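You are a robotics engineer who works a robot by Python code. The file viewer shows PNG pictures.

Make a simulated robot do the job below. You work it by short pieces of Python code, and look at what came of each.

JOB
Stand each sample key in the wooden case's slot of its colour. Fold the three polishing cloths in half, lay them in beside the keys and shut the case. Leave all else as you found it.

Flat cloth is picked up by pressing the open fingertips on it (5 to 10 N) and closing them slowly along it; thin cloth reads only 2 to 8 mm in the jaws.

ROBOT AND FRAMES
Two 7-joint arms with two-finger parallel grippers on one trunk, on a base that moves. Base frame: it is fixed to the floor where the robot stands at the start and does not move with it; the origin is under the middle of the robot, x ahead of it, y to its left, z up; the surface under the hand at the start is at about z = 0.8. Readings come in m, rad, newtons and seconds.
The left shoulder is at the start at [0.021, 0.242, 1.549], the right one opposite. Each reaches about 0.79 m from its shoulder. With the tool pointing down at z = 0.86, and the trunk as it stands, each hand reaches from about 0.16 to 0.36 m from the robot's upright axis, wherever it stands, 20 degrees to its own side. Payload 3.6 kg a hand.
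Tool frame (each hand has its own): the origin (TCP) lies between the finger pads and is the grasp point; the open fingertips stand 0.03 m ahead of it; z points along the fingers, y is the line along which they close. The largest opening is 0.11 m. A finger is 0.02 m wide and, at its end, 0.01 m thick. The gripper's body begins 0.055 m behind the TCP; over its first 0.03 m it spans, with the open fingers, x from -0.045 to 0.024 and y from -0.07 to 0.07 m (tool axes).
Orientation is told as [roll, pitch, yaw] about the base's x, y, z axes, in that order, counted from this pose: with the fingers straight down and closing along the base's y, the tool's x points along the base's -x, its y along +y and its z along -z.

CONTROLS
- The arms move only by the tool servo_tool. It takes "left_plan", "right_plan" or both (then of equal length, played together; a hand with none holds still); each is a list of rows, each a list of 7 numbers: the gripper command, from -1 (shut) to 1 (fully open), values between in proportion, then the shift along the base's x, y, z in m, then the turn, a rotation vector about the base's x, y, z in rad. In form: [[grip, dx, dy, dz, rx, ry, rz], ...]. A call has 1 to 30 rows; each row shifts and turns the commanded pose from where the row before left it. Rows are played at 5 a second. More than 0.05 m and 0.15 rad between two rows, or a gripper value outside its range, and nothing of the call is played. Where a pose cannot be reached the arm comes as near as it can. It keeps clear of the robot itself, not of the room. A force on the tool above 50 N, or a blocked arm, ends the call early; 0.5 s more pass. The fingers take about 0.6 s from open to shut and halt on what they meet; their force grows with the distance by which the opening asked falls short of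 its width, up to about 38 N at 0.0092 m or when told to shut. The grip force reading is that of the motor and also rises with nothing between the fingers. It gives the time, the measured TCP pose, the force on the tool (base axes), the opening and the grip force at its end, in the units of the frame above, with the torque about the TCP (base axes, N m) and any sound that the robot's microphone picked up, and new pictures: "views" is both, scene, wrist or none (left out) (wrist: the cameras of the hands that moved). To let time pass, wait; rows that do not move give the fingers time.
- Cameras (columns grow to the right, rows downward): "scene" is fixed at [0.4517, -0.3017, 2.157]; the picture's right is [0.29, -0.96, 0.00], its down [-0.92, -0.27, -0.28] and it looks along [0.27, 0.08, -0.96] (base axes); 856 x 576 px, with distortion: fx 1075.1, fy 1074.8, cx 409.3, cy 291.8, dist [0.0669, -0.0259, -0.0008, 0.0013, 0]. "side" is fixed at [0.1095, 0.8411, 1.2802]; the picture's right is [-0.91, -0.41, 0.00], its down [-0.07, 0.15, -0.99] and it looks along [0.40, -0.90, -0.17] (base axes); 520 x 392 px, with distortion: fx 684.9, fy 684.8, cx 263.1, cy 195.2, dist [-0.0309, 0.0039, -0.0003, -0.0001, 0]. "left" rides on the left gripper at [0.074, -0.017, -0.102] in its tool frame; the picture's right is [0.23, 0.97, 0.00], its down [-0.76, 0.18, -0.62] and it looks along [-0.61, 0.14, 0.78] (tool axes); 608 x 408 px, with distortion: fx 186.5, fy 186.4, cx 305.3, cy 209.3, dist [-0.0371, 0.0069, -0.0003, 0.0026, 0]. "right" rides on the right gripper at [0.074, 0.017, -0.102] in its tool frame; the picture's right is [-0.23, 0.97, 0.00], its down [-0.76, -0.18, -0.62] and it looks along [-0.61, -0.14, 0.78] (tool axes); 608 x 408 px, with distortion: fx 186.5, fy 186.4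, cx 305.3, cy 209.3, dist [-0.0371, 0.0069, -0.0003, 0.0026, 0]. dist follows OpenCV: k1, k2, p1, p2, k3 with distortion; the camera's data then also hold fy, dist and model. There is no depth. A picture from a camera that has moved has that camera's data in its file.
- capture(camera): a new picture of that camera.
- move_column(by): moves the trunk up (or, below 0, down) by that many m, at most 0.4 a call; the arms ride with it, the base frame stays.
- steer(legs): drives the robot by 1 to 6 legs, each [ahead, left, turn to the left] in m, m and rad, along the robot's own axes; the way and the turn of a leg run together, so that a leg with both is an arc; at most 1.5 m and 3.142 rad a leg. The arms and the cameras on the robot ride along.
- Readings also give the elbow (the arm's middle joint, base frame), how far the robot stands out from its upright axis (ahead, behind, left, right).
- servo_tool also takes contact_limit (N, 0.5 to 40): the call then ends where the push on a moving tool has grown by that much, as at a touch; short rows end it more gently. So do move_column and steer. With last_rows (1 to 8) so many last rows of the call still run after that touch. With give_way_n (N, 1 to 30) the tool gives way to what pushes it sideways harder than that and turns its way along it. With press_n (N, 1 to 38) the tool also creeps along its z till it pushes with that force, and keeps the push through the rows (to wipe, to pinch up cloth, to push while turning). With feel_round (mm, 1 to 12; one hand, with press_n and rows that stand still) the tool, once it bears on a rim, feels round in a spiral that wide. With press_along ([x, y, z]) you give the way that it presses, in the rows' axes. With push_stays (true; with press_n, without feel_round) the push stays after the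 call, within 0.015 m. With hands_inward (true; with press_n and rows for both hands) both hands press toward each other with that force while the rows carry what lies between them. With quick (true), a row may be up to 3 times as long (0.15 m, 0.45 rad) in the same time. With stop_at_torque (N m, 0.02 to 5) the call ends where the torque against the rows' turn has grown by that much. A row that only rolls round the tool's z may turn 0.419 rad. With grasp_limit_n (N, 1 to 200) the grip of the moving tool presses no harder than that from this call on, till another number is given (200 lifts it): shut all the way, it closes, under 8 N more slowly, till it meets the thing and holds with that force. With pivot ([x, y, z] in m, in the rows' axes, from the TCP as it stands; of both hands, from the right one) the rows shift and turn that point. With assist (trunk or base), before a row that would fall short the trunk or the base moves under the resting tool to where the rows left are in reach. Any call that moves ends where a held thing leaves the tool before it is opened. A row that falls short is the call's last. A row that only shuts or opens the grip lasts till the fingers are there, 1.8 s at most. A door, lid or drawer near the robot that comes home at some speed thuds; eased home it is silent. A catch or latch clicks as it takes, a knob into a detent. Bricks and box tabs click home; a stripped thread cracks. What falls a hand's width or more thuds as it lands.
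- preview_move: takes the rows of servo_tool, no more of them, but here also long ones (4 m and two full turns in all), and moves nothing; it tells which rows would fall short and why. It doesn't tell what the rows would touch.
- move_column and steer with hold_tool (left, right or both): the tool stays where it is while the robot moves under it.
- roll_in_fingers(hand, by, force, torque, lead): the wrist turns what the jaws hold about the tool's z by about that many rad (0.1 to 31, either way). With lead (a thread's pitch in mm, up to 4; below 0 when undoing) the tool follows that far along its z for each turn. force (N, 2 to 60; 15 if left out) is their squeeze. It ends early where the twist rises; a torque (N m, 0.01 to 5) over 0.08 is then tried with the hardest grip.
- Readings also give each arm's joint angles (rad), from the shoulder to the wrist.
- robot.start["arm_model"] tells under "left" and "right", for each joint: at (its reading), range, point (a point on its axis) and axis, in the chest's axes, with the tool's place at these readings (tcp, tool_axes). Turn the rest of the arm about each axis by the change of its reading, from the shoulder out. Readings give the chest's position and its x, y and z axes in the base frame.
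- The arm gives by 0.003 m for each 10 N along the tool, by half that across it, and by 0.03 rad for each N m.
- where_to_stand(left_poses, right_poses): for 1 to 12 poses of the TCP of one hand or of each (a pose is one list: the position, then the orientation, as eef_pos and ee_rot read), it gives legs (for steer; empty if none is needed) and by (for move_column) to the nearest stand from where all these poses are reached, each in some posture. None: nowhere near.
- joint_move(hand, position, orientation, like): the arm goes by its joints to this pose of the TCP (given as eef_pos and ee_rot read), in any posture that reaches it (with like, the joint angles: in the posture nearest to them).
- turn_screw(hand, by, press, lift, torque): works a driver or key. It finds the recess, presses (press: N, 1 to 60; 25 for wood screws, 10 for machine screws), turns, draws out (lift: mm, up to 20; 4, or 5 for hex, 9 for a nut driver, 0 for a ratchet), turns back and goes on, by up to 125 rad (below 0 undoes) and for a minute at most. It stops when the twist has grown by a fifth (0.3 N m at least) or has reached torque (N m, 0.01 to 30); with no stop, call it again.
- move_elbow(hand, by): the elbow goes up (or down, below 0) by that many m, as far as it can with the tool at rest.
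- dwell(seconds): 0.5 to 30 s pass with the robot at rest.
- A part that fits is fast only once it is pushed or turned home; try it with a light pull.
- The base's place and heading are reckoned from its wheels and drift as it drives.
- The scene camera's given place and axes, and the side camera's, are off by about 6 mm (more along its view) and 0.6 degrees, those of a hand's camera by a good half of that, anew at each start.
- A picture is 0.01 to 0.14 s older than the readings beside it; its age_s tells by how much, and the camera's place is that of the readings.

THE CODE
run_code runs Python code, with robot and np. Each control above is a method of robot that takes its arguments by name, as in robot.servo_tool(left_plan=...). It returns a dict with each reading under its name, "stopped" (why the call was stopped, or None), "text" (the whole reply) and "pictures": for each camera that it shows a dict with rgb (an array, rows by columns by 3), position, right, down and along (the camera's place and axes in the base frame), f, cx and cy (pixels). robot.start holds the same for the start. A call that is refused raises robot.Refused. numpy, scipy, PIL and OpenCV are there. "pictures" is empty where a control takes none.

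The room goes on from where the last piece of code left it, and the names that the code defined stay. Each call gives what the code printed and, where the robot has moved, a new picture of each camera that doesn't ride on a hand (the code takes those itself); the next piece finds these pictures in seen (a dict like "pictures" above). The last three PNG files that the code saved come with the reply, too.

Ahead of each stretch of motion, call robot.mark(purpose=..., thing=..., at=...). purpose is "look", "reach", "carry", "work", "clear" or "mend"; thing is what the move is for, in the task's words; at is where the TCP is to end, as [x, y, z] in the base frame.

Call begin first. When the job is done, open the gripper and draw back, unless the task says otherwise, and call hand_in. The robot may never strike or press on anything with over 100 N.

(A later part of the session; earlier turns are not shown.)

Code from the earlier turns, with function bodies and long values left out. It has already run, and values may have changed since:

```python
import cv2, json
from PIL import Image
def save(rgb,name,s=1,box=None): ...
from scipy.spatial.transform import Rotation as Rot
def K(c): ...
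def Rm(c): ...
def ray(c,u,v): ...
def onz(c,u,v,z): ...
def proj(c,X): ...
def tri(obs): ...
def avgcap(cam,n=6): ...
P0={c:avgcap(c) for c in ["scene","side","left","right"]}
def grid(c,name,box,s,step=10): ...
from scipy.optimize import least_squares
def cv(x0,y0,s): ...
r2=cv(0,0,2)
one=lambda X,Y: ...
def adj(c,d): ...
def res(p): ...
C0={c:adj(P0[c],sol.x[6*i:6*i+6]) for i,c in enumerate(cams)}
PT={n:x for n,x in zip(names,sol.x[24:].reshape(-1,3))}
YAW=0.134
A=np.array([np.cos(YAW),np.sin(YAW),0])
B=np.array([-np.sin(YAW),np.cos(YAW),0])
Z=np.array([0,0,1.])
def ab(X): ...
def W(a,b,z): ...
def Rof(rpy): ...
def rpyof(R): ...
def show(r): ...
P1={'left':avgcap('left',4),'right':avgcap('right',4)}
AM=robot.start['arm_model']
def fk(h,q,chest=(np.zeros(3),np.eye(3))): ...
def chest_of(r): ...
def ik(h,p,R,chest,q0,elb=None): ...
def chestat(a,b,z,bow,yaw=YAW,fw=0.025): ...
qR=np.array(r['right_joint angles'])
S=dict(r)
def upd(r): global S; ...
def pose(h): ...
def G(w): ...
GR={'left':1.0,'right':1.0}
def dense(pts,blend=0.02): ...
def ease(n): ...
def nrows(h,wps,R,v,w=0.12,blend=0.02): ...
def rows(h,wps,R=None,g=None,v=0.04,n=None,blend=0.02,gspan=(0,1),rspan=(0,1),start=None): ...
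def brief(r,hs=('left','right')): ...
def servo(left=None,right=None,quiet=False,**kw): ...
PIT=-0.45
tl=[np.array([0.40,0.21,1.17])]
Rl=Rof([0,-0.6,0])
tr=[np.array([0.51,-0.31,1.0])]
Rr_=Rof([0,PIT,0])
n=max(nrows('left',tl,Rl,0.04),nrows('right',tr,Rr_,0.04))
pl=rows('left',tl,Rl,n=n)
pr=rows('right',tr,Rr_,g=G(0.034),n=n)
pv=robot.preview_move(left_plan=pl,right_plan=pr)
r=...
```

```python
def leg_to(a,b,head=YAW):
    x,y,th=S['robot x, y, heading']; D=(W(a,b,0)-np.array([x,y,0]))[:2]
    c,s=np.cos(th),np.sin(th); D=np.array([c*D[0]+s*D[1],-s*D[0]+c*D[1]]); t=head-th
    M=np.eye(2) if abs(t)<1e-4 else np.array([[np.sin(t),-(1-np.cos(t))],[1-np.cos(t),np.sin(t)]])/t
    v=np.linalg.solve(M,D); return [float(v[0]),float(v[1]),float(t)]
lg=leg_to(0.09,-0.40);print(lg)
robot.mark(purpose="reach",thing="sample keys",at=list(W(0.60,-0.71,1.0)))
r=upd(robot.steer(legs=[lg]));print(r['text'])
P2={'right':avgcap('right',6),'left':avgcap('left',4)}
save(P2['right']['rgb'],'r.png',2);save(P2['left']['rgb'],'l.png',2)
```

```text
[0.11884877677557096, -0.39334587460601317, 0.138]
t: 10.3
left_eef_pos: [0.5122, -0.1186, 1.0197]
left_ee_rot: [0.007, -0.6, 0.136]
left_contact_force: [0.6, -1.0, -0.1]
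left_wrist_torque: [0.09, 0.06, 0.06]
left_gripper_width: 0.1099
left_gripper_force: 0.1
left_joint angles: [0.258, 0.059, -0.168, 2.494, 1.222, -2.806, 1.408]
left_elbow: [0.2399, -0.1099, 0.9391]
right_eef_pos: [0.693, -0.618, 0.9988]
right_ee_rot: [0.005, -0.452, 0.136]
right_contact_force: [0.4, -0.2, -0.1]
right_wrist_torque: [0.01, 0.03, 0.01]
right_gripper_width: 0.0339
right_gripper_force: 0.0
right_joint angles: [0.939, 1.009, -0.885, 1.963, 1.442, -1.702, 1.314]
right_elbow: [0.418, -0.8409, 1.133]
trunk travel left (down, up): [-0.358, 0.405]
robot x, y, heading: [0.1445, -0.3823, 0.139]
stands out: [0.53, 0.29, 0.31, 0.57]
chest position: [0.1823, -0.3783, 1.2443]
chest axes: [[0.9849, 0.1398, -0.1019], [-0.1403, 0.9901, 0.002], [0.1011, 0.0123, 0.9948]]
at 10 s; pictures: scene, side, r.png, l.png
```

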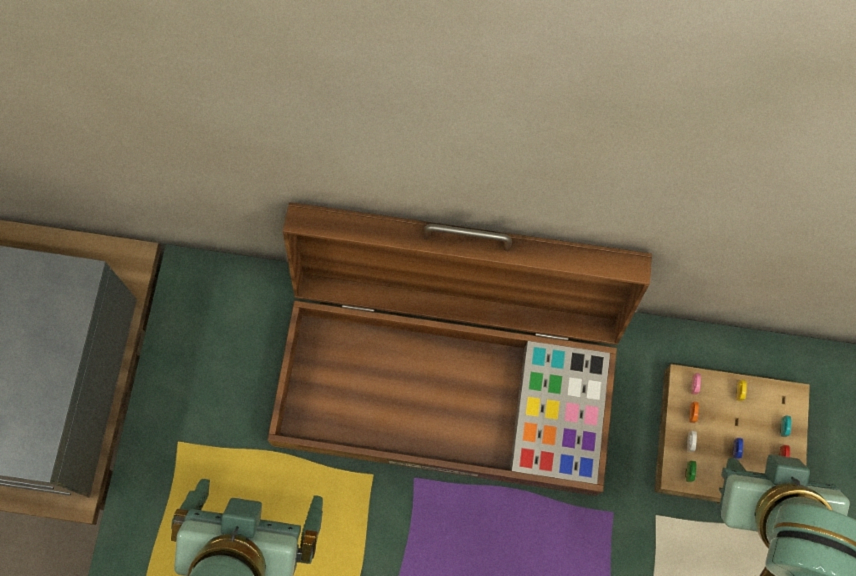

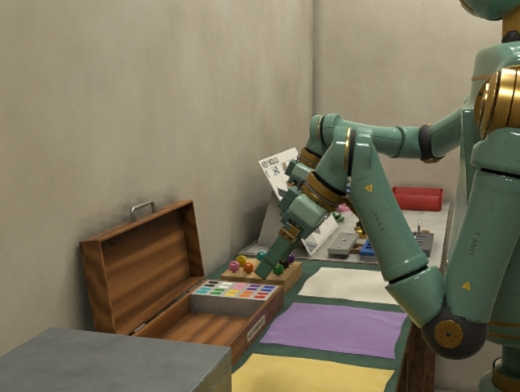

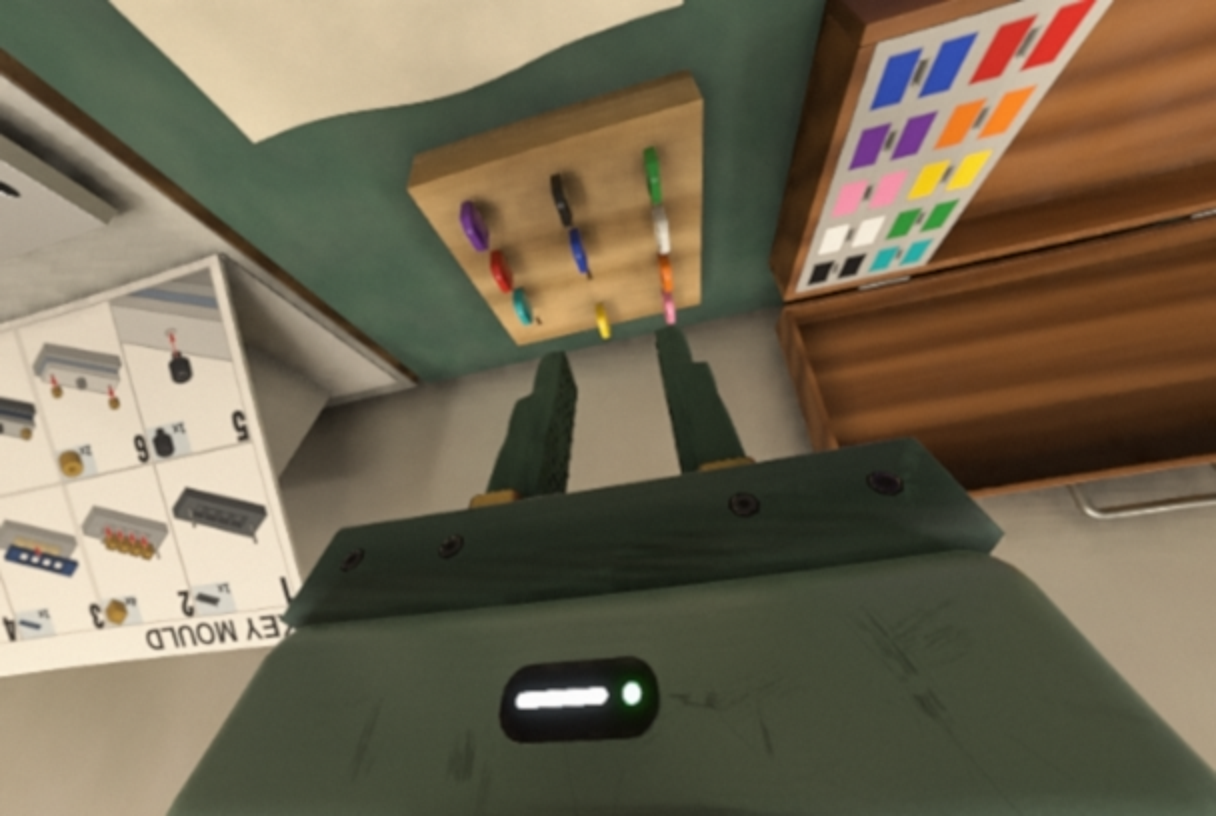

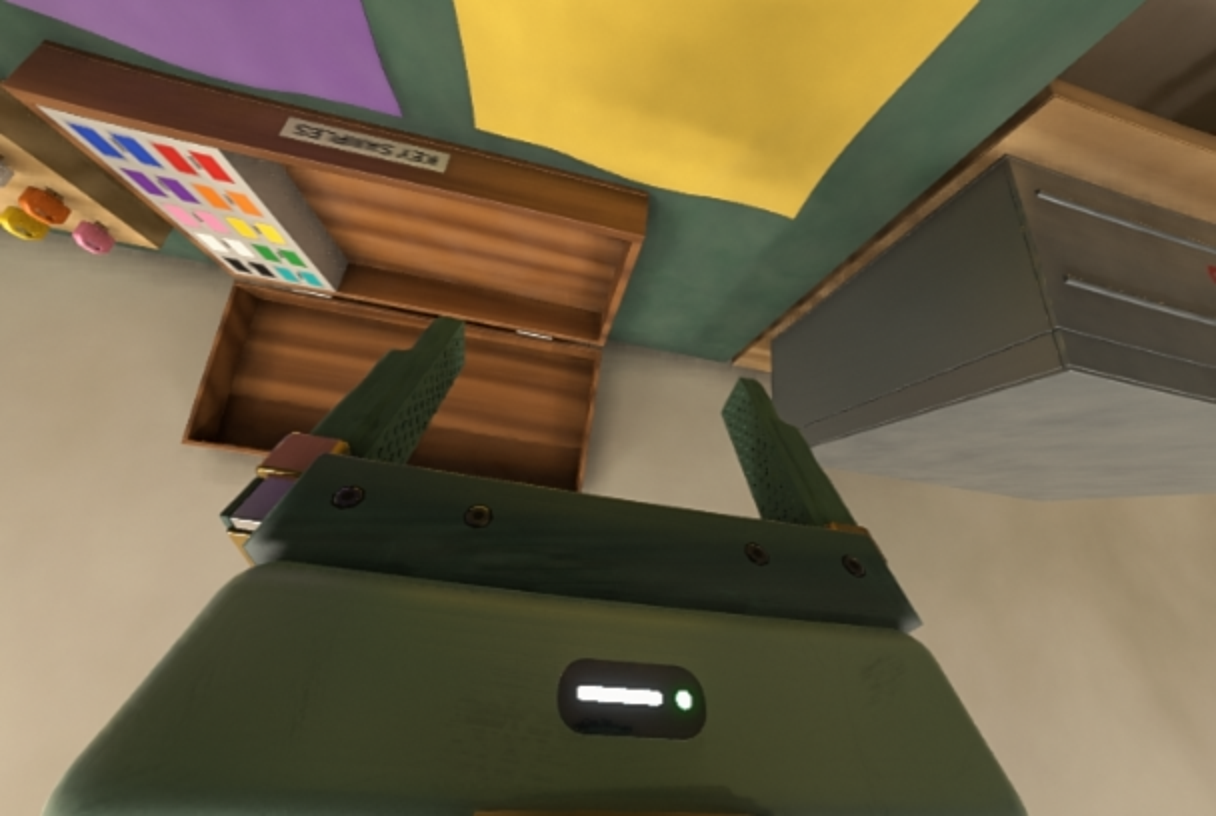

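```python
def rect(c,a0,a1,b0,b1,z,mm=0.25):
    # top view: rows = a decreasing, cols = b decreasing
    aa=np.arange(a1,a0,-mm/1000);bb=np.arange(b1,b0,-mm/1000)
    Ag,Bg=np.meshgrid(aa,bb,indexing='ij')
    X=Ag[...,None]*A+Bg[...,None]*B+z*Z
    q=(X-np.array(c['position']))@Rm(c).T
    x=q[...,0]/q[...,2];y=q[...,1]/q[...,2];k1,k2,p1,p2,k3=c['dist'];r2_=x*x+y*y
    f=1+k1*r2_+k2*r2_**2+k3*r2_**3
    u=c['f']*(x*f+2*p1*x*y+p2*(r2_+2*x*x))+c['cx'];v=c.get('fy',c['f'])*(y*f+p1*(r2_+2*y*y)+2*p2*x*y)+c['cy']
    u[q[...,2]<0.01]=-10
    return cv2.remap(np.asarray(c['rgb'],np.float32),u.astype(np.float32),v.astype(np.float32),cv2.INTER_CUBIC),aa,bb
def rectshow(c,name,a0,a1,b0,b1,z,mm=0.25,marks=(),step=0.01):
    from PIL import ImageDraw
    im,aa,bb=rect(c,a0,a1,b0,b1,z,mm); I=Image.fromarray(np.clip(im,0,255).astype(np.uint8)); d=ImageDraw.Draw(I)
    for a in np.arange(np.ceil(a0/step)*step,a1,step):
        y=(a1-a)*1000/mm; d.line([(0,y),(8,y)],fill=(255,255,0)); d.text((10,y-5),f"{a:.2f}",fill=(255,255,0))
    for b in np.arange(np.ceil(b0/step)*step,b1,step):
        x=(b1-b)*1000/mm; d.line([(x,0),(x,8)],fill=(255,255,0)); d.text((x-12,10),f"{b:.2f}",fill=(255,255,0))
    for a,b in marks:
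        x=(b1-b)*1000/mm;y=(a1-a)*1000/mm; d.line([(x-5,y),(x+5,y)],fill=(0,255,255)); d.line([(x,y-5),(x,y+5)],fill=(0,255,255))
    if name: I.save(name)
    return I
SC=dict(C0['scene']); SC['rgb']=np.mean([avgcap('scene',1)['rgb']],0)*0+P0['scene']['rgb']
rectshow(SC,'a.png',0.58,0.78,-0.59,-0.45,0.8423,0.2)
rectshow(SC,'b.png',0.59,0.78,-0.83,-0.63,0.8305,0.2)
rectshow(P2['right'],'c.png',0.58,0.78,-0.83,-0.45,0.8423,0.3)
```

```text
at 10 s; pictures: a.png, b.png, c.png
```

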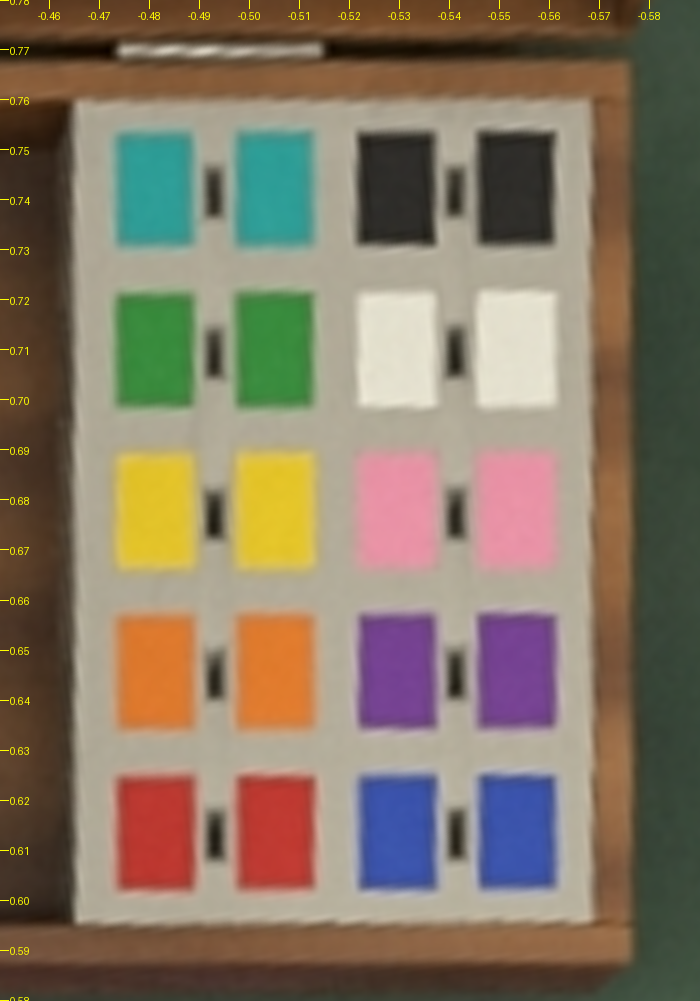

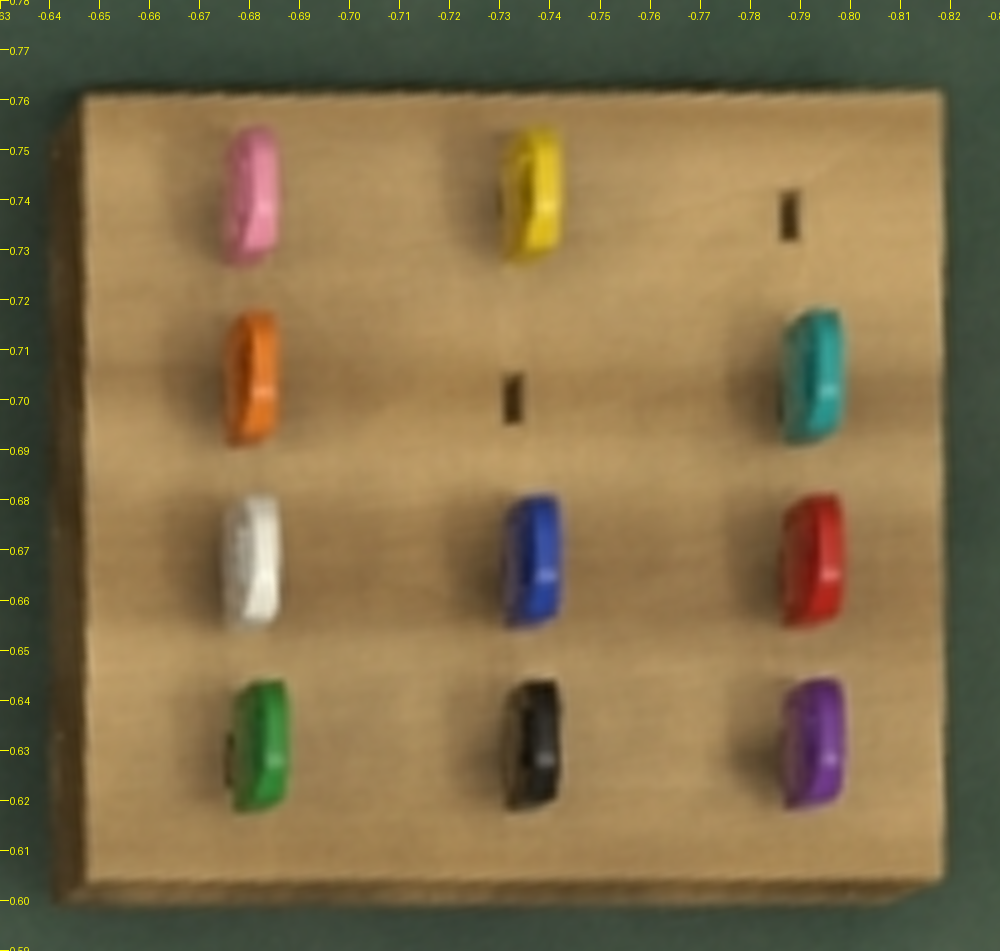

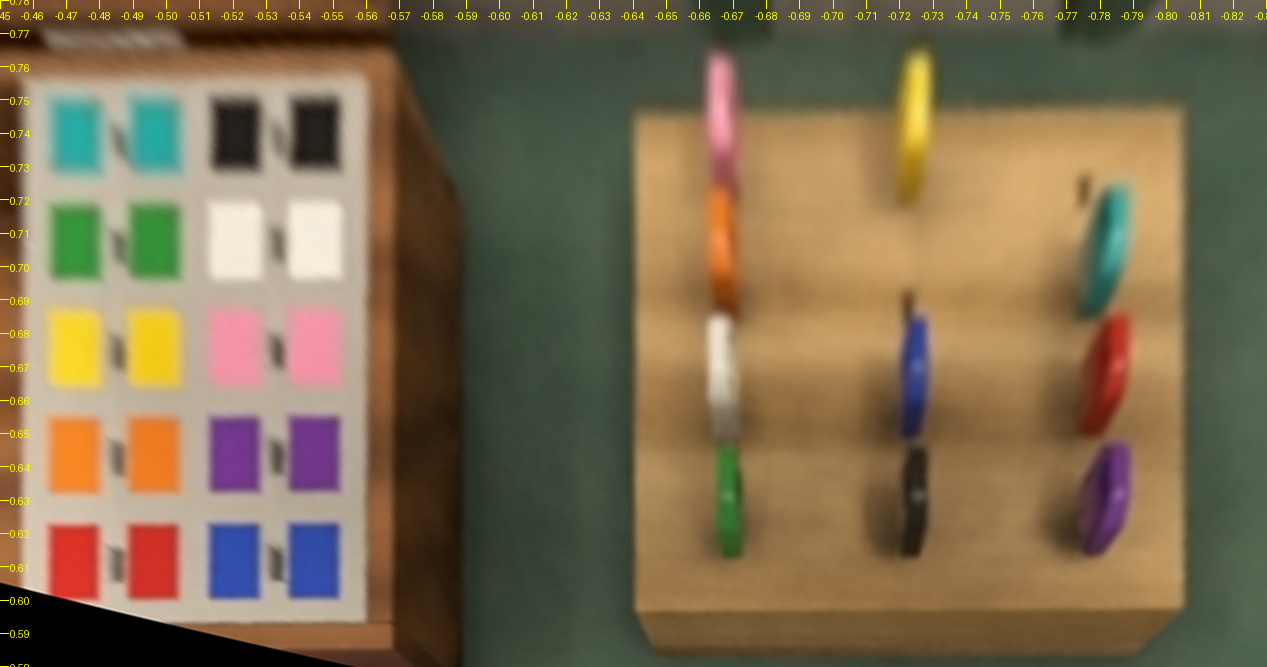

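```python
IC=np.array([0.6779,-0.5170,0.8423])  # insert centre in map a,b,z
COLS=[['red','blue'],['orange','purple'],['yellow','pink'],['green','white'],['teal','black']]
SLOT={COLS[i][j]:np.array([IC[0]+(i-2)*0.032,IC[1]+(0.024,-0.024)[j],IC[2]]) for i in range(5) for j in range(2)}
PATCH=[(n,SLOT[n]+np.array([0,s*0.012,0])) for n in SLOT for s in(1,-1)]
PA,PB=0.0227,0.0156
def patch_meas(c,ctr,mm=0.3):
    m=0.0035
    im,aa,bb=rect(c,ctr[0]-PA/2-m-0.001,ctr[0]+PA/2+m+0.001,ctr[1]-PB/2-0.002,ctr[1]+PB/2+0.002,ctr[2],mm)
    da=(aa-ctr[0])[:,None]+0*bb;db=(bb-ctr[1])[None,:]+0*aa[:,None]
    inner=(abs(da)<PA/2-0.003)&(abs(db)<PB/2-0.003); bgm=(abs(da)>PA/2+m-0.0005)
    fg=np.median(im[inner],0); bg=np.median(im[bgm],0); d=fg-bg
    if np.linalg.norm(d)<35 or im.sum(2).min()<1: return None
    w=((im-bg)@d)/(d@d); resid=np.linalg.norm(im-bg-w[...,None]*d,axis=2)/np.linalg.norm(d)
    w=np.clip((w-0.25)/0.5,0,1)
    area=w.sum()*mm*mm*1e-6/(PA*PB)
    ca=(w*da).sum()/w.sum();cb=(w*db).sum()/w.sum()
    box=((abs(da-ca)<PA/2)&(abs(db-cb)<PB/2)).astype(float)
    q=np.abs(box-w).sum()/box.sum()
    sd=np.linalg.norm(im[inner]-fg,axis=1).mean()/np.linalg.norm(d)
    return ca,cb,area,q,sd,np.percentile(resid,97)
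TPL,_,_=rect(SC,IC[0]-0.08,IC[0]+0.08,IC[1]-0.05,IC[1]+0.05,IC[2],0.5)
def coarse(c,rng=0.016):
    im,aa,bb=rect(c,IC[0]-0.08-rng,IC[0]+0.08+rng,IC[1]-0.05-rng,IC[1]+0.05+rng,IC[2],0.5)
    f=lambda x:(x-x.mean(2,keepdims=True)).astype(np.float32)
    m=cv2.matchTemplate(f(im),f(TPL),cv2.TM_CCORR); _,mx,_,(x,y)=cv2.minMaxLoc(m)
    return rng-y*0.0005,rng-x*0.0005
def fit_case(c,do_coarse=True,prior=(0.01,0.01),verbose=True,extra=None,skip=()):
    c0=dict(c)
    if do_coarse:
        da,db=coarse(c); c0['position']=np.array(c['position'])-W(da,db,0)
    cur=c0; d=np.zeros(6)
    for it in range(4):
        Xs=[];uv=[];used=[]
        for n,ctr in PATCH:
            if n in skip: continue
            m=patch_meas(cur,ctr)
            if m is None: continue
            lim=(0.3,0.2,0.14,0.14)[it]
            if abs(m[2]-1)>lim or m[3]>lim or m[4]>0.15 or m[5]>0.35: continue
            Xs.append(W(*ctr)); uv.append(proj(cur,W(ctr[0]+m[0],ctr[1]+m[1],ctr[2]))); used.append(n)
        if len(Xs)<3: print('few patches',used); return None
        Xs=np.array(Xs);uv=np.array(uv)
        def f(d):
            cc=adj(c0,d); e=[((proj(cc,Xs)-uv)/0.1).ravel(),d[:3]/prior[0],d[3:]/prior[1]]
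            if extra is not None: e.append(extra(cc))
            return np.concatenate(e)
        s=least_squares(f,d,loss='soft_l1',x_scale=0.001); d=s.x; cur=adj(c0,d)
    cur['obs']=(Xs,uv)
    if verbose: print('patches',len(Xs),'rms px',np.round((proj(cur,Xs)-uv).std(),3),'dpos',np.round(ab(np.array(cur['position'])-c['position'])*1000,1),'drot',np.round(ab(d[3:])*1000,1))
    return cur
SC2=fit_case(SC,False,prior=(0.008,0.003))
R2=fit_case(P2['right'])
L2=fit_case(P2['left'])
rectshow(R2,'a.png',0.58,0.78,-0.83,-0.45,0.8305,0.3,marks=[(0.6827+sa*0.078,-0.7315+sb*0.085) for sa in(1,-1) for sb in(1,-1)])
# nominal camera in tool frame
def cam_in_tool(c,p,R):
    d=dict(c); d['position']=R.T@(np.array(c['position'])-p); d['right'],d['down'],d['along']=Rm(c)@R; return d
CT={h:cam_in_tool(P2[h],*pose(h)) for h in('left','right')}
print({h:[np.round(CT[h][k],4) for k in('position','right','down','along')] for h in CT})
def over(c,name,box,s,pts=(),lines=()):
    from PIL import ImageDraw
    grid(c,name,box,s); I=Image.open(name); d=ImageDraw.Draw(I)
    T=lambda uv:((uv[0]-box[0]+.5)*s,(uv[1]-box[1]+.5)*s)
    for p in pts:
        x,y=T(proj(c,p)); d.line([(x-5,y),(x+5,y)],fill=(255,0,255)); d.line([(x,y-5),(x,y+5)],fill=(255,0,255))
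    for l in lines: d.line([T(u) for u in proj(c,np.array(l))],fill=(0,255,255))
    I.save(name)
def fing(w): return [[(x,s*w/2,z) for x,z in((0.01,-0.03),(0.01,0.03),(-0.01,0.03),(-0.01,-0.03))] for s in(1,-1)]+[[(0.01,s*w/2,0.03),(0.01,s*(w/2+0.01),0.03),(0.01,s*(w/2+0.01),0.01)] for s in(1,-1)]
ct=dict(CT['right']);ct['rgb']=np.clip(P2['right']['rgb']*1.8,0,255)
over(ct,'b.png',(230,145,390,260),8,lines=fing(0.0339))
ct['rgb']=np.clip(P1['right']['rgb']*1.8,0,255)
over(ct,'c.png',(170,135,470,275),5,lines=fing(0.1099))
```

```text
patches 20 rms px 0.08 dpos [ 3.9  0.4 -5.9] drot [-0.2  1.7 -2.6]
patches 8 rms px 0.194 dpos [  2.  -10.3  -4.2] drot [11.3 -5.6  0.8]
few patches ['purple', 'white']
{'left': [array([ 0.0737, -0.0172, -0.1027]), array([ 0.2266,  0.974 , -0.002 ]), array([-0.7618,  0.1759, -0.6234]), array([-0.6069,  0.1428,  0.7819])], 'right': [array([ 0.0734,  0.017 , -0.1025]), array([-0.2271,  0.9739, -0.0018]), array([-0.7621, -0.1789, -0.6223]), array([-0.6064, -0.14  ,  0.7828])]}
at 10 s; pictures: a.png, b.png, c.png
```

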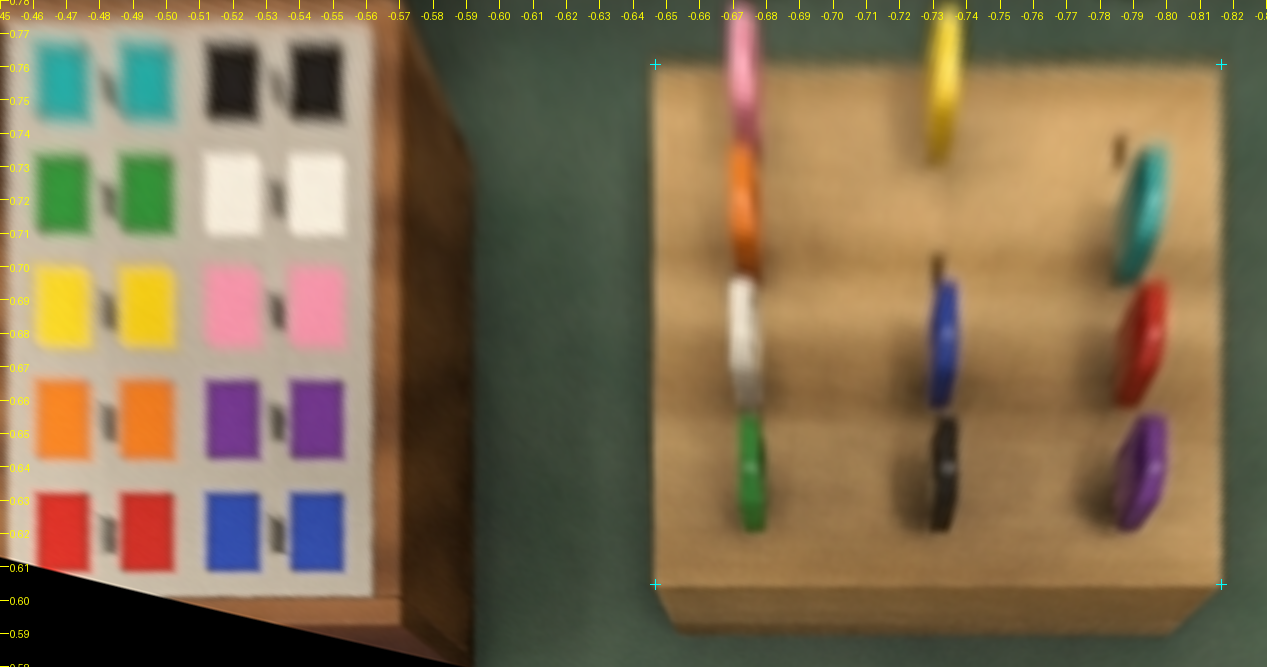

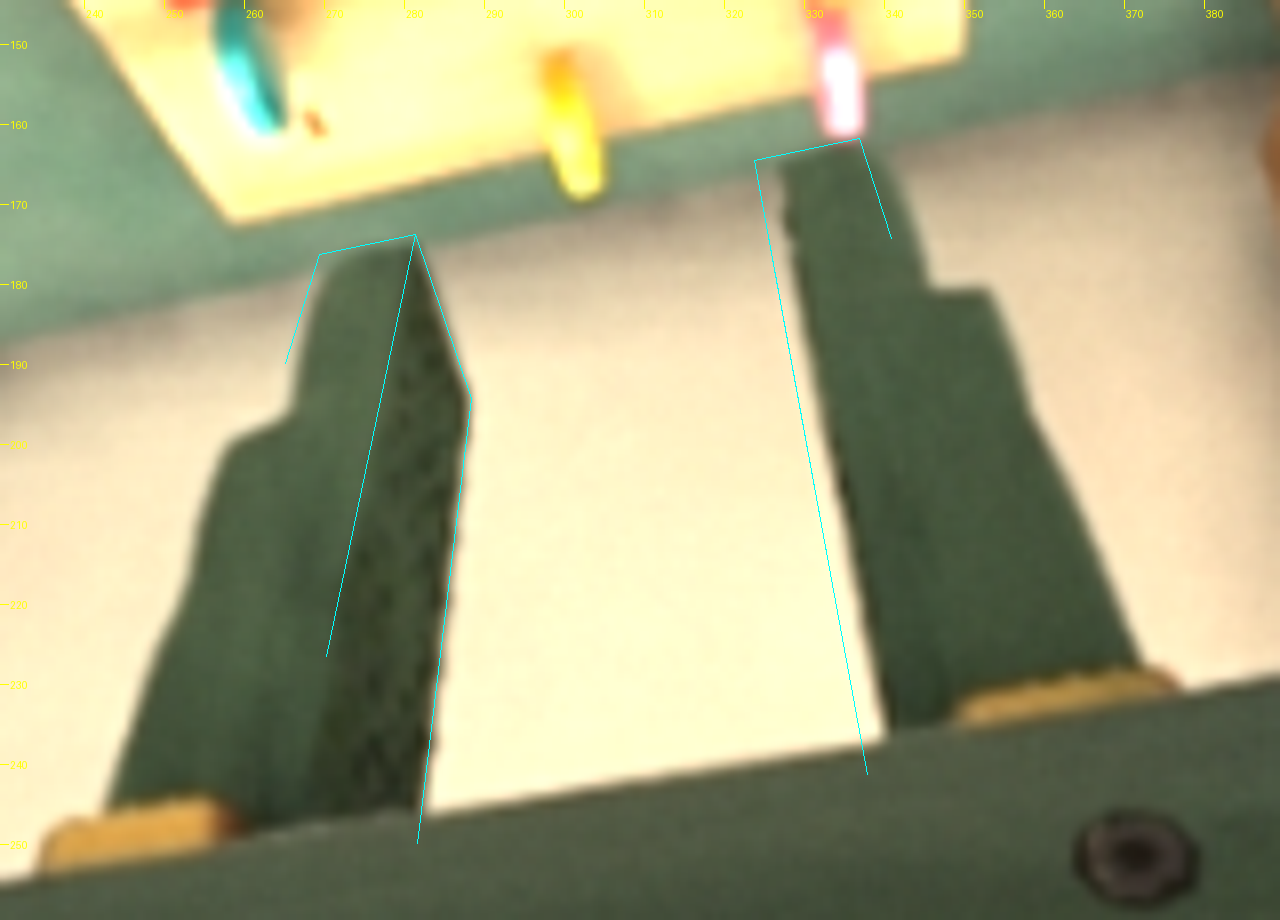

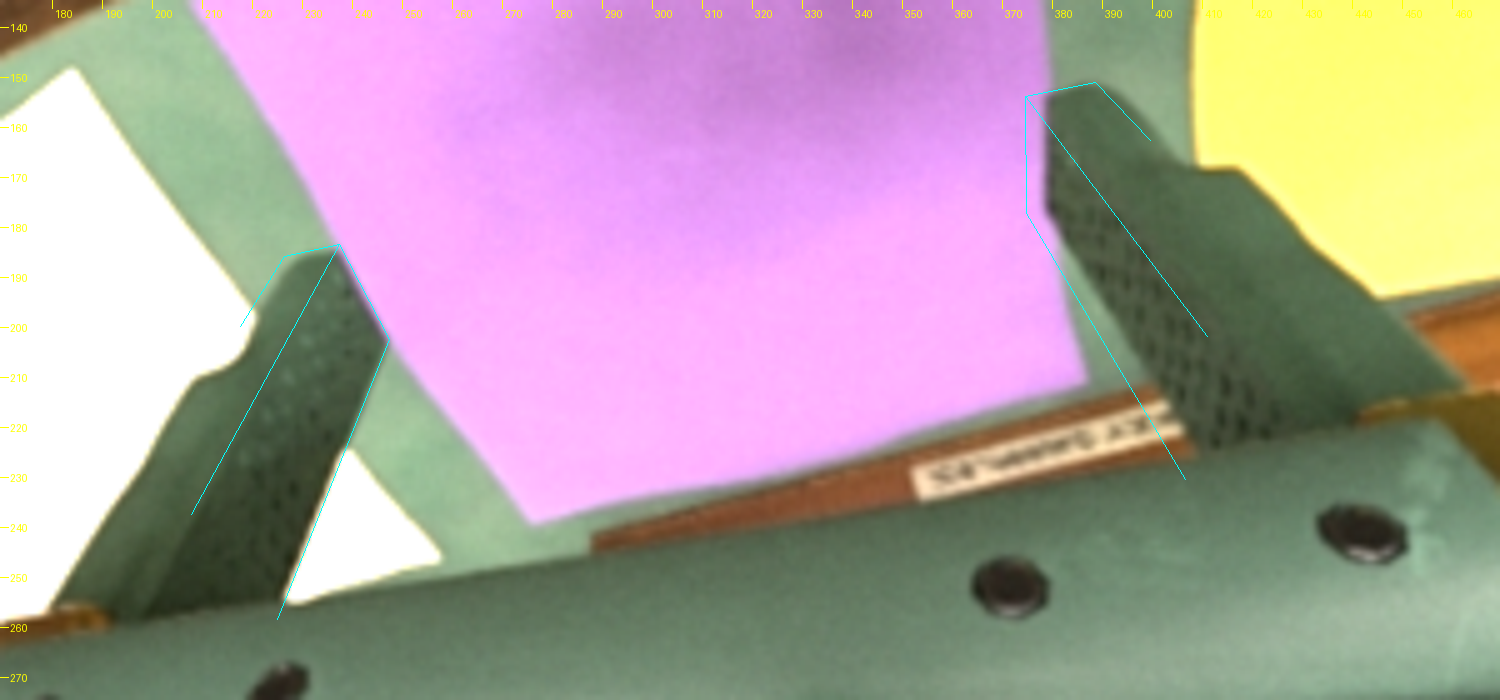

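```python
def fit_case(c,do_coarse=True,prior=(0.01,0.01),verbose=True,extra=None,skip=(),init=None):
    c0=dict(c)
    if init is not None: c0=adj(c0,init)
    if do_coarse:
        da,db=coarse(c0); c0['position']=np.array(c0['position'])-W(da,db,0)
    cur=c0; d=np.zeros(6)
    for it in range(4):
        Xs=[];uv=[];used=[]
        for n,ctr in PATCH:
            if n in skip: continue
            m=patch_meas(cur,ctr)
            if m is None: continue
            lim=(0.3,0.25,0.18,0.18)[it]
            if abs(m[2]-1)>lim or m[3]>lim or m[4]>0.2 or m[5]>0.8: continue
            Xs.append(W(*ctr)); uv.append(proj(cur,W(ctr[0]+m[0],ctr[1]+m[1],ctr[2]))); used.append(n)
        if len(Xs)<3: print('few patches',used); return None
        Xs=np.array(Xs);uv=np.array(uv)
        ex=extra(cur) if extra is not None else None
        def f(d):
            cc=adj(c0,d); e=[((proj(cc,Xs)-uv)/0.15).ravel(),d[:3]/prior[0],d[3:]/prior[1]]
            if ex is not None: e.append(ex(cc))
            return np.concatenate(e)
        s=least_squares(f,d,loss='soft_l1',x_scale=0.001); d=s.x; cur=adj(c0,d)
    cur['obs']=(Xs,uv); cur['d']=np.r_[np.array(cur['position'])-c['position'],Rot.from_matrix(Rm(cur).T@Rm(c)).as_rotvec()]
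    if verbose: print('patches',len(Xs),'rms px',np.round((proj(cur,Xs)-uv).std(),3),'dpos',np.round(ab(cur['d'][:3])*1000,1),'drot',np.round(ab(cur['d'][3:])*1000,1))
    return cur
R2=fit_case(P2['right']);L2=fit_case(P2['left'])
print([np.round(patch_meas(R2,c_),3).tolist() if patch_meas(R2,c_) is not None else None for n,c_ in PATCH])
CT['right']['position']=np.array([0.0734,0.0159,-0.1025])
def tool_from_cam(c,h='right'):
    R=Rm(c).T@Rm(CT[h]); return np.array(c['position'])-R@CT[h]['position'],R
pt,Rt=tool_from_cam(R2); print(ab(pt),rpyof(Rt)); OFF=pt-pose('right')[0]; print('off',ab(OFF))
RC=np.array([0.6827,-0.7315,0.8305])
RK={'green':(0,0),'black':(0,1),'purple':(0,2),'white':(1,0),'blue':(1,1),'red':(1,2),'orange':(2,0),'teal':(2,2),'pink':(3,0),'yellow':(3,1)}
def rslot(i,j): return np.array([RC[0]+(i-1.5)*0.036,RC[1]-(j-1)*0.055,RC[2]])
RG=Rof([0,PIT,YAW]); HZ=0.0178; GZ=0.022
def grasp_tcp(n): return W(*(rslot(*RK[n])+[0,0,HZ]))-GZ*RG[:,2]
HOV=W(-0.012,0,0.032)
tgt=grasp_tcp('teal')+HOV-OFF
pr=rows('right',[tgt],RG,g=G(0.028),v=0.035)
print(robot.preview_move(right_plan=pr)['text'])
robot.mark(purpose="reach",thing="teal sample key",at=list(map(float,grasp_tcp('teal')-OFF)))
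r=servo(right=pr)
H=avgcap('right',5); save(H['rgb'],'r.png',2)
```

```text
patches 14 rms px 0.176 dpos [ 1.8 -9.8 -4.2] drot [10.2 -6.2 -0.3]
patches 9 rms px 0.174 dpos [-2.5 -2.2 -5.7] drot [ 5.9  0.1 -8.7]
[None, None, [0.0, -0.0, 0.95, 0.079, 0.013, 0.125], [0.0, 0.0, 0.963, 0.1, 0.016, 0.15], [0.0, -0.0, 0.929, 0.125, 0.018, 0.093], [-0.0, 0.0, 0.953, 0.14, 0.02, 0.132], [-0.0, -0.0, 0.958, 0.082, 0.019, 0.128], [-0.0, 0.0, 0.996, 0.119, 0.015, 0.16], [-0.0, 0.0, 0.889, 0.172, 0.035, 0.12], [-0.0, 0.0, 0.882, 0.181, 0.036, 0.157], [0.0, -0.0, 0.966, 0.14, 0.029, 0.145], [0.0, -0.0, 0.964, 0.132, 0.035, 0.412], [0.0, 0.0, 0.899, 0.144, 0.025, 0.079], [-0.0, 0.001, 0.943, 0.162, 0.024, 0.095], [0.0, -0.0, 0.999, 0.096, 0.014, 0.019], [0.0, -0.0, 0.987, 0.092, 0.013, 0.033], [-0.0, 0.0, 0.825, 0.201, 0.063, 0.122], [-0.0, 0.001, 0.849, 0.219, 0.062, 0.169], [-0.0, -0.0, 0.83, 0.175, 0.019, 0.031], [-0.0, 0.0, 0.84, 0.187, 0.02, 0.034]]
[ 0.60640818 -0.71314748  0.99508766] [ 0.01636261 -0.45820481  0.13069055]
off [ 0.00218503 -0.00810324 -0.00371234]
every row is in reach
t=12.7 stopped=None
 right: ab=[0.6758, -0.7759, 0.9055] rot=[-0.002, -0.45, 0.133] F=[0.3, -0.4, 0.4] w=0.028 gf=0.1
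  right joints allow a turn about the tool's z of: [2.269, -3.84]
at 13 s; pictures: scene, side, r.png
```

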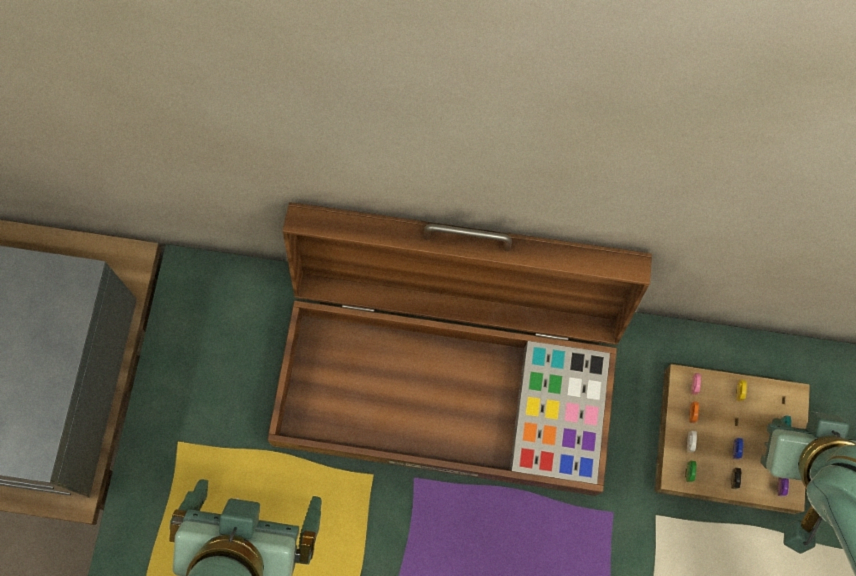

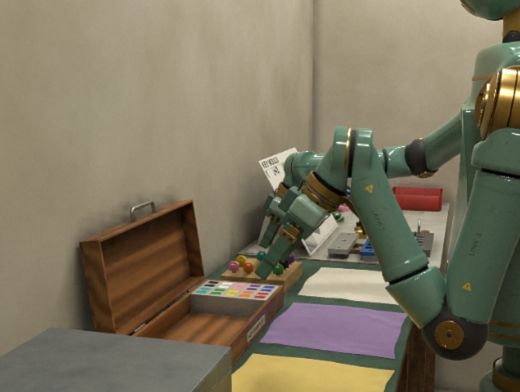

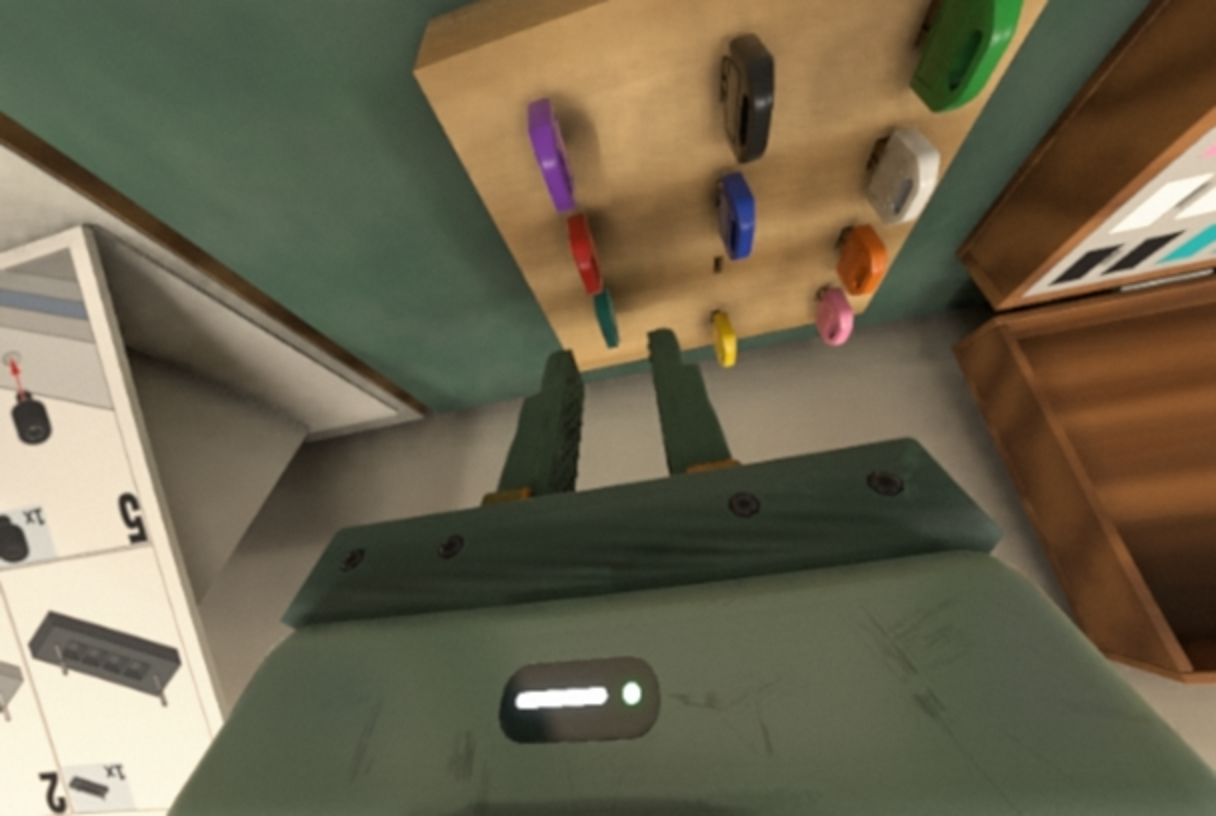

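```python
from scipy.ndimage import map_coordinates
RHA,RHB=0.078,0.085
def hand_mask(h='right',w=0.03):
    m=np.zeros((408,608),np.uint8)
    cv2.fillPoly(m,[np.array([[80,408],[140,305],[166,260],[460,214],[505,265],[608,365],[608,408]])],1)
    ct=CT[h]
    for s in(1,-1):
        P_=np.array([(x,s*y,z) for x in(-0.012,0.012) for y in(w/2-0.001,w/2+0.02) for z in(-0.05,0.032)])
        cv2.fillConvexPoly(m,cv2.convexHull(proj(ct,P_).astype(np.int32)),1)
    return m
def rack_edges(c,rng=4.0,mask=None):
    rgb=np.asarray(c['rgb'],float); out=[]
    feat=np.sqrt(np.clip(rgb[...,0],0,None))
    hs=[]
    for n,(i,j) in RK.items():
        if n in INRACK: hs.append(W(*(rslot(i,j)+[0,0,HZ])))
    km=np.zeros(rgb.shape[:2],np.uint8)
    for h_ in hs:
        th=np.linspace(0,2*np.pi,16); P_=np.array([h_+0.0155*(np.cos(t)*A+np.sin(t)*Z)+s*0.006*B for t in th for s in(1,-1)])
        if ((P_-c['position'])@Rm(c)[2]).min()>0.02:
            uv=proj(c,P_)
            if np.abs(uv).max()<2000: cv2.fillConvexPoly(km,cv2.convexHull(uv.astype(np.int32)),1)
    if mask is not None: km|=mask
    km=cv2.dilate(km,np.ones((5,5),np.uint8))
    for k,(nrm,tan,off,hl) in enumerate([(A,B,RHA,RHB),(-A,B,RHA,RHB),(B,A,RHB,RHA),(-B,A,RHB,RHA)]):
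        for t in np.linspace(-hl+0.008,hl-0.008,22):
            X=W(*RC)+nrm*off+tan*t
            q=(X-c['position'])@Rm(c).T
            if q[2]<0.03 or abs(q[0]/q[2])>1.8 or abs(q[1]/q[2])>1.3: continue
            u=proj(c,X); dt=proj(c,X+tan*0.001)-u; dt/=np.linalg.norm(dt); dn=np.array([-dt[1],dt[0]])
            if dn@(proj(c,X+nrm*0.001)-u)<0: dn=-dn
            if not(8<u[0]<rgb.shape[1]-8 and 8<u[1]<rgb.shape[0]-8) or km[int(u[1]),int(u[0])]: continue
            ss=np.arange(-rng-1,rng+1.01,0.1)
            pr_=np.mean([map_coordinates(rgb[...,0],[u[1]+ss*dn[1]+o*dt[1],u[0]+ss*dn[0]+o*dt[0]],order=1) for o in(-2,-1,0,1,2)],0)
            g=-(pr_[20:]-pr_[:-20]); sm=ss[10:-10]; i=np.argmax(g)
            if g[i]<12 or i<3 or i>len(g)-4: continue
            w_=np.clip(g-0.6*g[i],0,None)*(abs(sm-sm[i])<2); s0=(w_*sm).sum()/w_.sum()
            out.append((X,u+s0*dn,dn,k))
    return out
INRACK=set(RK)
def fit_rack(c,init,mask=None,prior=(0.004,0.006),verbose=True):
    c0=adj(c,init); cur=c0; d=np.zeros(6)
    for rng in(6,3,2.5):
        E=rack_edges(cur,rng,mask); X=np.array([e[0] for e in E]);U=np.array([e[1] for e in E]);N=np.array([e[2] for e in E])
        f=lambda d:np.r_[((proj(adj(c0,d),X)-U)*N).sum(1)/0.4,d[:3]/prior[0],d[3:]/prior[1]]
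        s=least_squares(f,d,loss='cauchy',x_scale=0.001); d=s.x; cur=adj(c0,d)
    cur['d']=np.r_[np.array(cur['position'])-c['position'],Rot.from_matrix(Rm(cur).T@Rm(c)).as_rotvec()]
    if verbose: print('edges',np.bincount([e[3] for e in E],minlength=4),'med px',np.round(np.median(np.abs(s.fun[:-6]))*0.4,3),'dpos',np.round(ab(cur['d'][:3])*1000,1),'drot',np.round(ab(cur['d'][3:])*1000,1))
    return cur
print('scene');SCr=fit_rack(SC,SC2['d'],prior=(0.001,0.0001))
R2r=fit_rack(P2['right'],R2['d'],hand_mask(w=0.034))
Hf=fit_rack(H,R2['d'],hand_mask(w=0.028))
pt,Rt=tool_from_cam(Hf); print(ab(pt),rpyof(Rt),'off',ab(pt-pose('right')[0]))
def disc(h_,r_=0.0125,t=0.003): return [[h_+r_*(np.cos(x)*A+np.sin(x)*Z)+s*t*B for x in np.linspace(0,2*np.pi,25)] for s in(1,-1)]
ls=[]
for n in RK: ls+=disc(W(*(rslot(*RK[n])+[0,0,HZ])))
ls.append([W(RC[0]+sa*RHA,RC[1]+sb*RHB,RC[2]) for sa,sb in((1,1),(1,0),(1,-1),(0,-1),(-1,-1),(-1,0),(-1,1),(0,1),(1,1))])
over(Hf,'a.png',(200,0,520,210),4.5,lines=ls)
```

```text
scene
Traceback (most recent call last):
  File "code15", line 51, in <module>
    print('scene');SCr=fit_rack(SC,SC2['d'],prior=(0.001,0.0001))
                                   ~~~^^^^^
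KeyError: 'd'
at 13 s; pictures: none, as the robot has not moved
```

```python
SC2=fit_case(SC,False,prior=(0.008,0.003))
print('scene');SCr=fit_rack(SC,SC2['d'],prior=(0.001,0.0001))
R2r=fit_rack(P2['right'],R2['d'],hand_mask(w=0.034))
Hf=fit_rack(H,R2['d'],hand_mask(w=0.028))
pt,Rt=tool_from_cam(Hf); print(ab(pt),rpyof(Rt),'off',ab(pt-pose('right')[0]))
def disc(h_,r_=0.0125,t=0.003): return [[h_+r_*(np.cos(x)*A+np.sin(x)*Z)+s*t*B for x in np.linspace(0,2*np.pi,25)] for s in(1,-1)]
ls=[]
for n in RK: ls+=disc(W(*(rslot(*RK[n])+[0,0,HZ])))
ls.append([W(RC[0]+sa*RHA,RC[1]+sb*RHB,RC[2]) for sa,sb in((1,1),(1,0),(1,-1),(0,-1),(-1,-1),(-1,0),(-1,1),(0,1),(1,1))])
over(Hf,'a.png',(200,0,520,210),4.5,lines=ls)
```

```text
patches 20 rms px 0.081 dpos [ 2.7 -0.  -6.3] drot [-0.   0.8 -2.4]
scene
edges [20 22 22 22] med px 0.074 dpos [  4.4  -1.4 -11.8] drot [-0.   0.8 -2.4]
edges [13 22 22 22] med px 0.038 dpos [  2.6 -10.4  -4.9] drot [10.4 -7.   0.1]
edges [ 8  5  1 17] med px 0.023 dpos [ 3.2 -9.7 -5. ] drot [ 9.3 -8.5 -0.5]
[ 0.6794541  -0.78422538  0.90154716] [ 0.0089033  -0.45915032  0.12810486] off [ 0.00366117 -0.00828391 -0.00395284]
at 13 s; pictures: a.png
```

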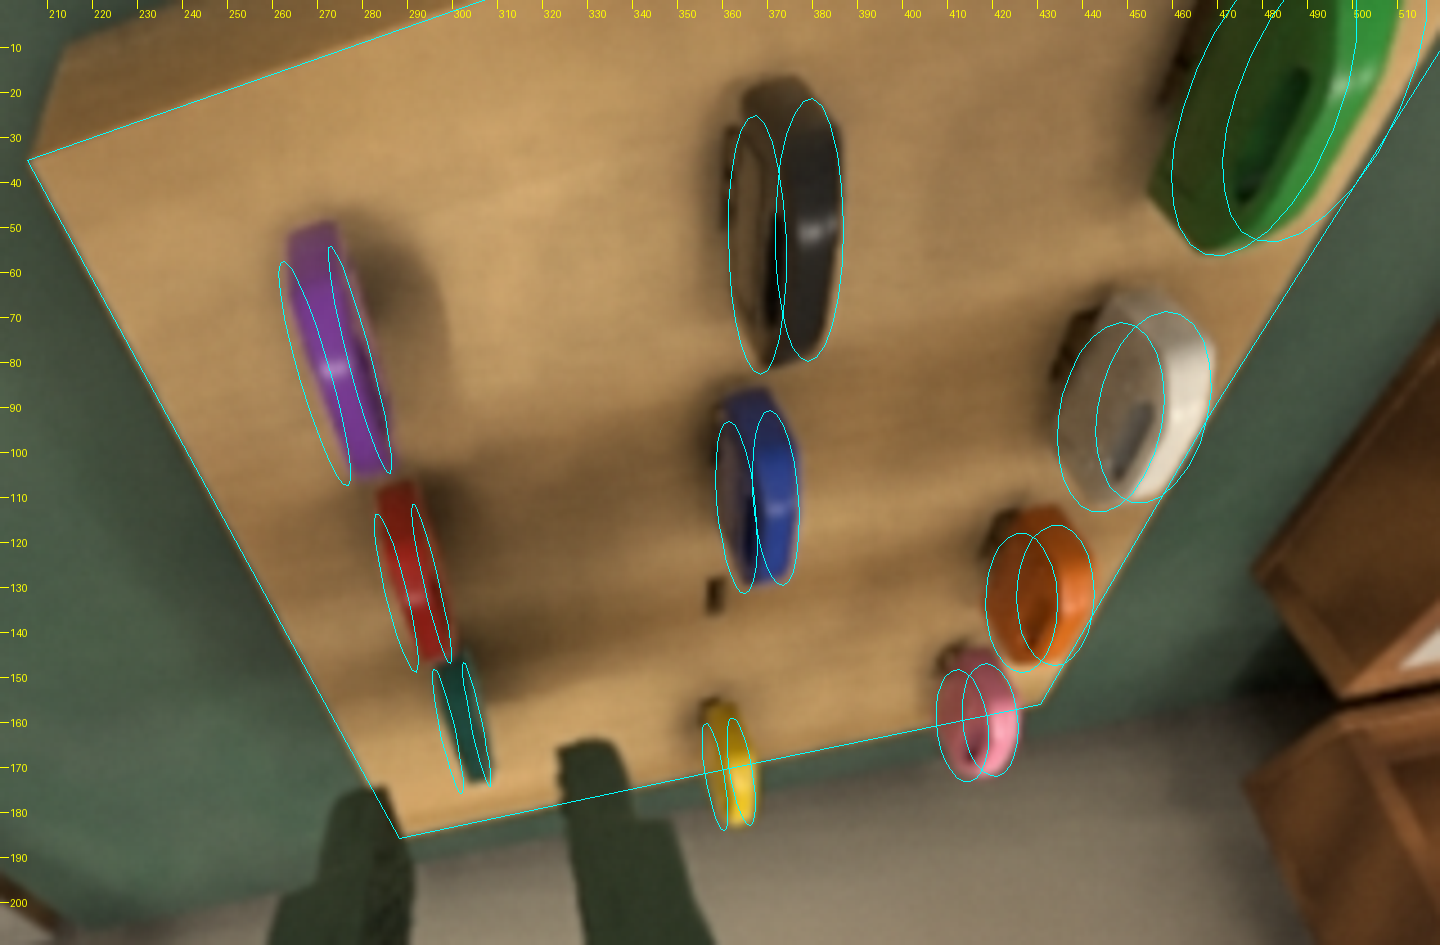

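```python
OFF=pt-pose('right')[0]
HZ=0.017
tgt=grasp_tcp('teal')+B*0.0004-OFF
pr=rows('right',[tgt+W(-0.004,0,0.014),tgt],RG,v=0.014,blend=0.008)
pr+=[[-1,0,0,0,0,0,0]]
r=servo(right=pr)
Hg=avgcap('right',5); Sg=dict(S)
Hgf=fit_rack(Hg,Hf['d'],hand_mask(w=0.006))
ptg,Rtg=tool_from_cam(Hgf); print(ab(ptg),rpyof(Rtg),'off',ab(ptg-pose('right')[0]),'want',ab(grasp_tcp('teal')))
print(r['right_wrist_torque'])
ls=[]
for n in RK: ls+=disc(W(*(rslot(*RK[n])+[0,0,HZ])))
ls.append([W(RC[0]+sa*RHA,RC[1]+sb*RHB,RC[2]) for sa,sb in((1,1),(1,0),(1,-1),(0,-1),(-1,-1),(-1,0),(-1,1),(0,1),(1,1))])
over(Hgf,'a.png',(200,0,520,260),4,lines=ls)
Hb=dict(Hgf);Hb['rgb']=255*(Hg['rgb']/255)**0.6
over(Hb,'b.png',(265,120,355,230),9,pts=[W(*rslot(*RK['teal']))])
```

```text
t=14.2 stopped=None
 right: ab=[0.688, -0.7786, 0.8715] rot=[-0.002, -0.447, 0.134] F=[0.0, 0.1, 0.3] w=0.0056 gf=38.2
  right joints allow a turn about the tool's z of: [4.363, -3.665]
edges [ 6  3  0 14] med px 0.052 dpos [ 3.2 -9.3 -4.5] drot [ 8.5 -8.5 -0.5]
[ 0.69177951 -0.78652266  0.86803989] [ 0.00746973 -0.45636078  0.12984737] off [ 0.00373224 -0.00792015 -0.00346011] want [ 0.69113076 -0.7865      0.86730984]
[-0.02, 0.01, 0.0]
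at 14 s; pictures: scene, side, a.png, b.png
```

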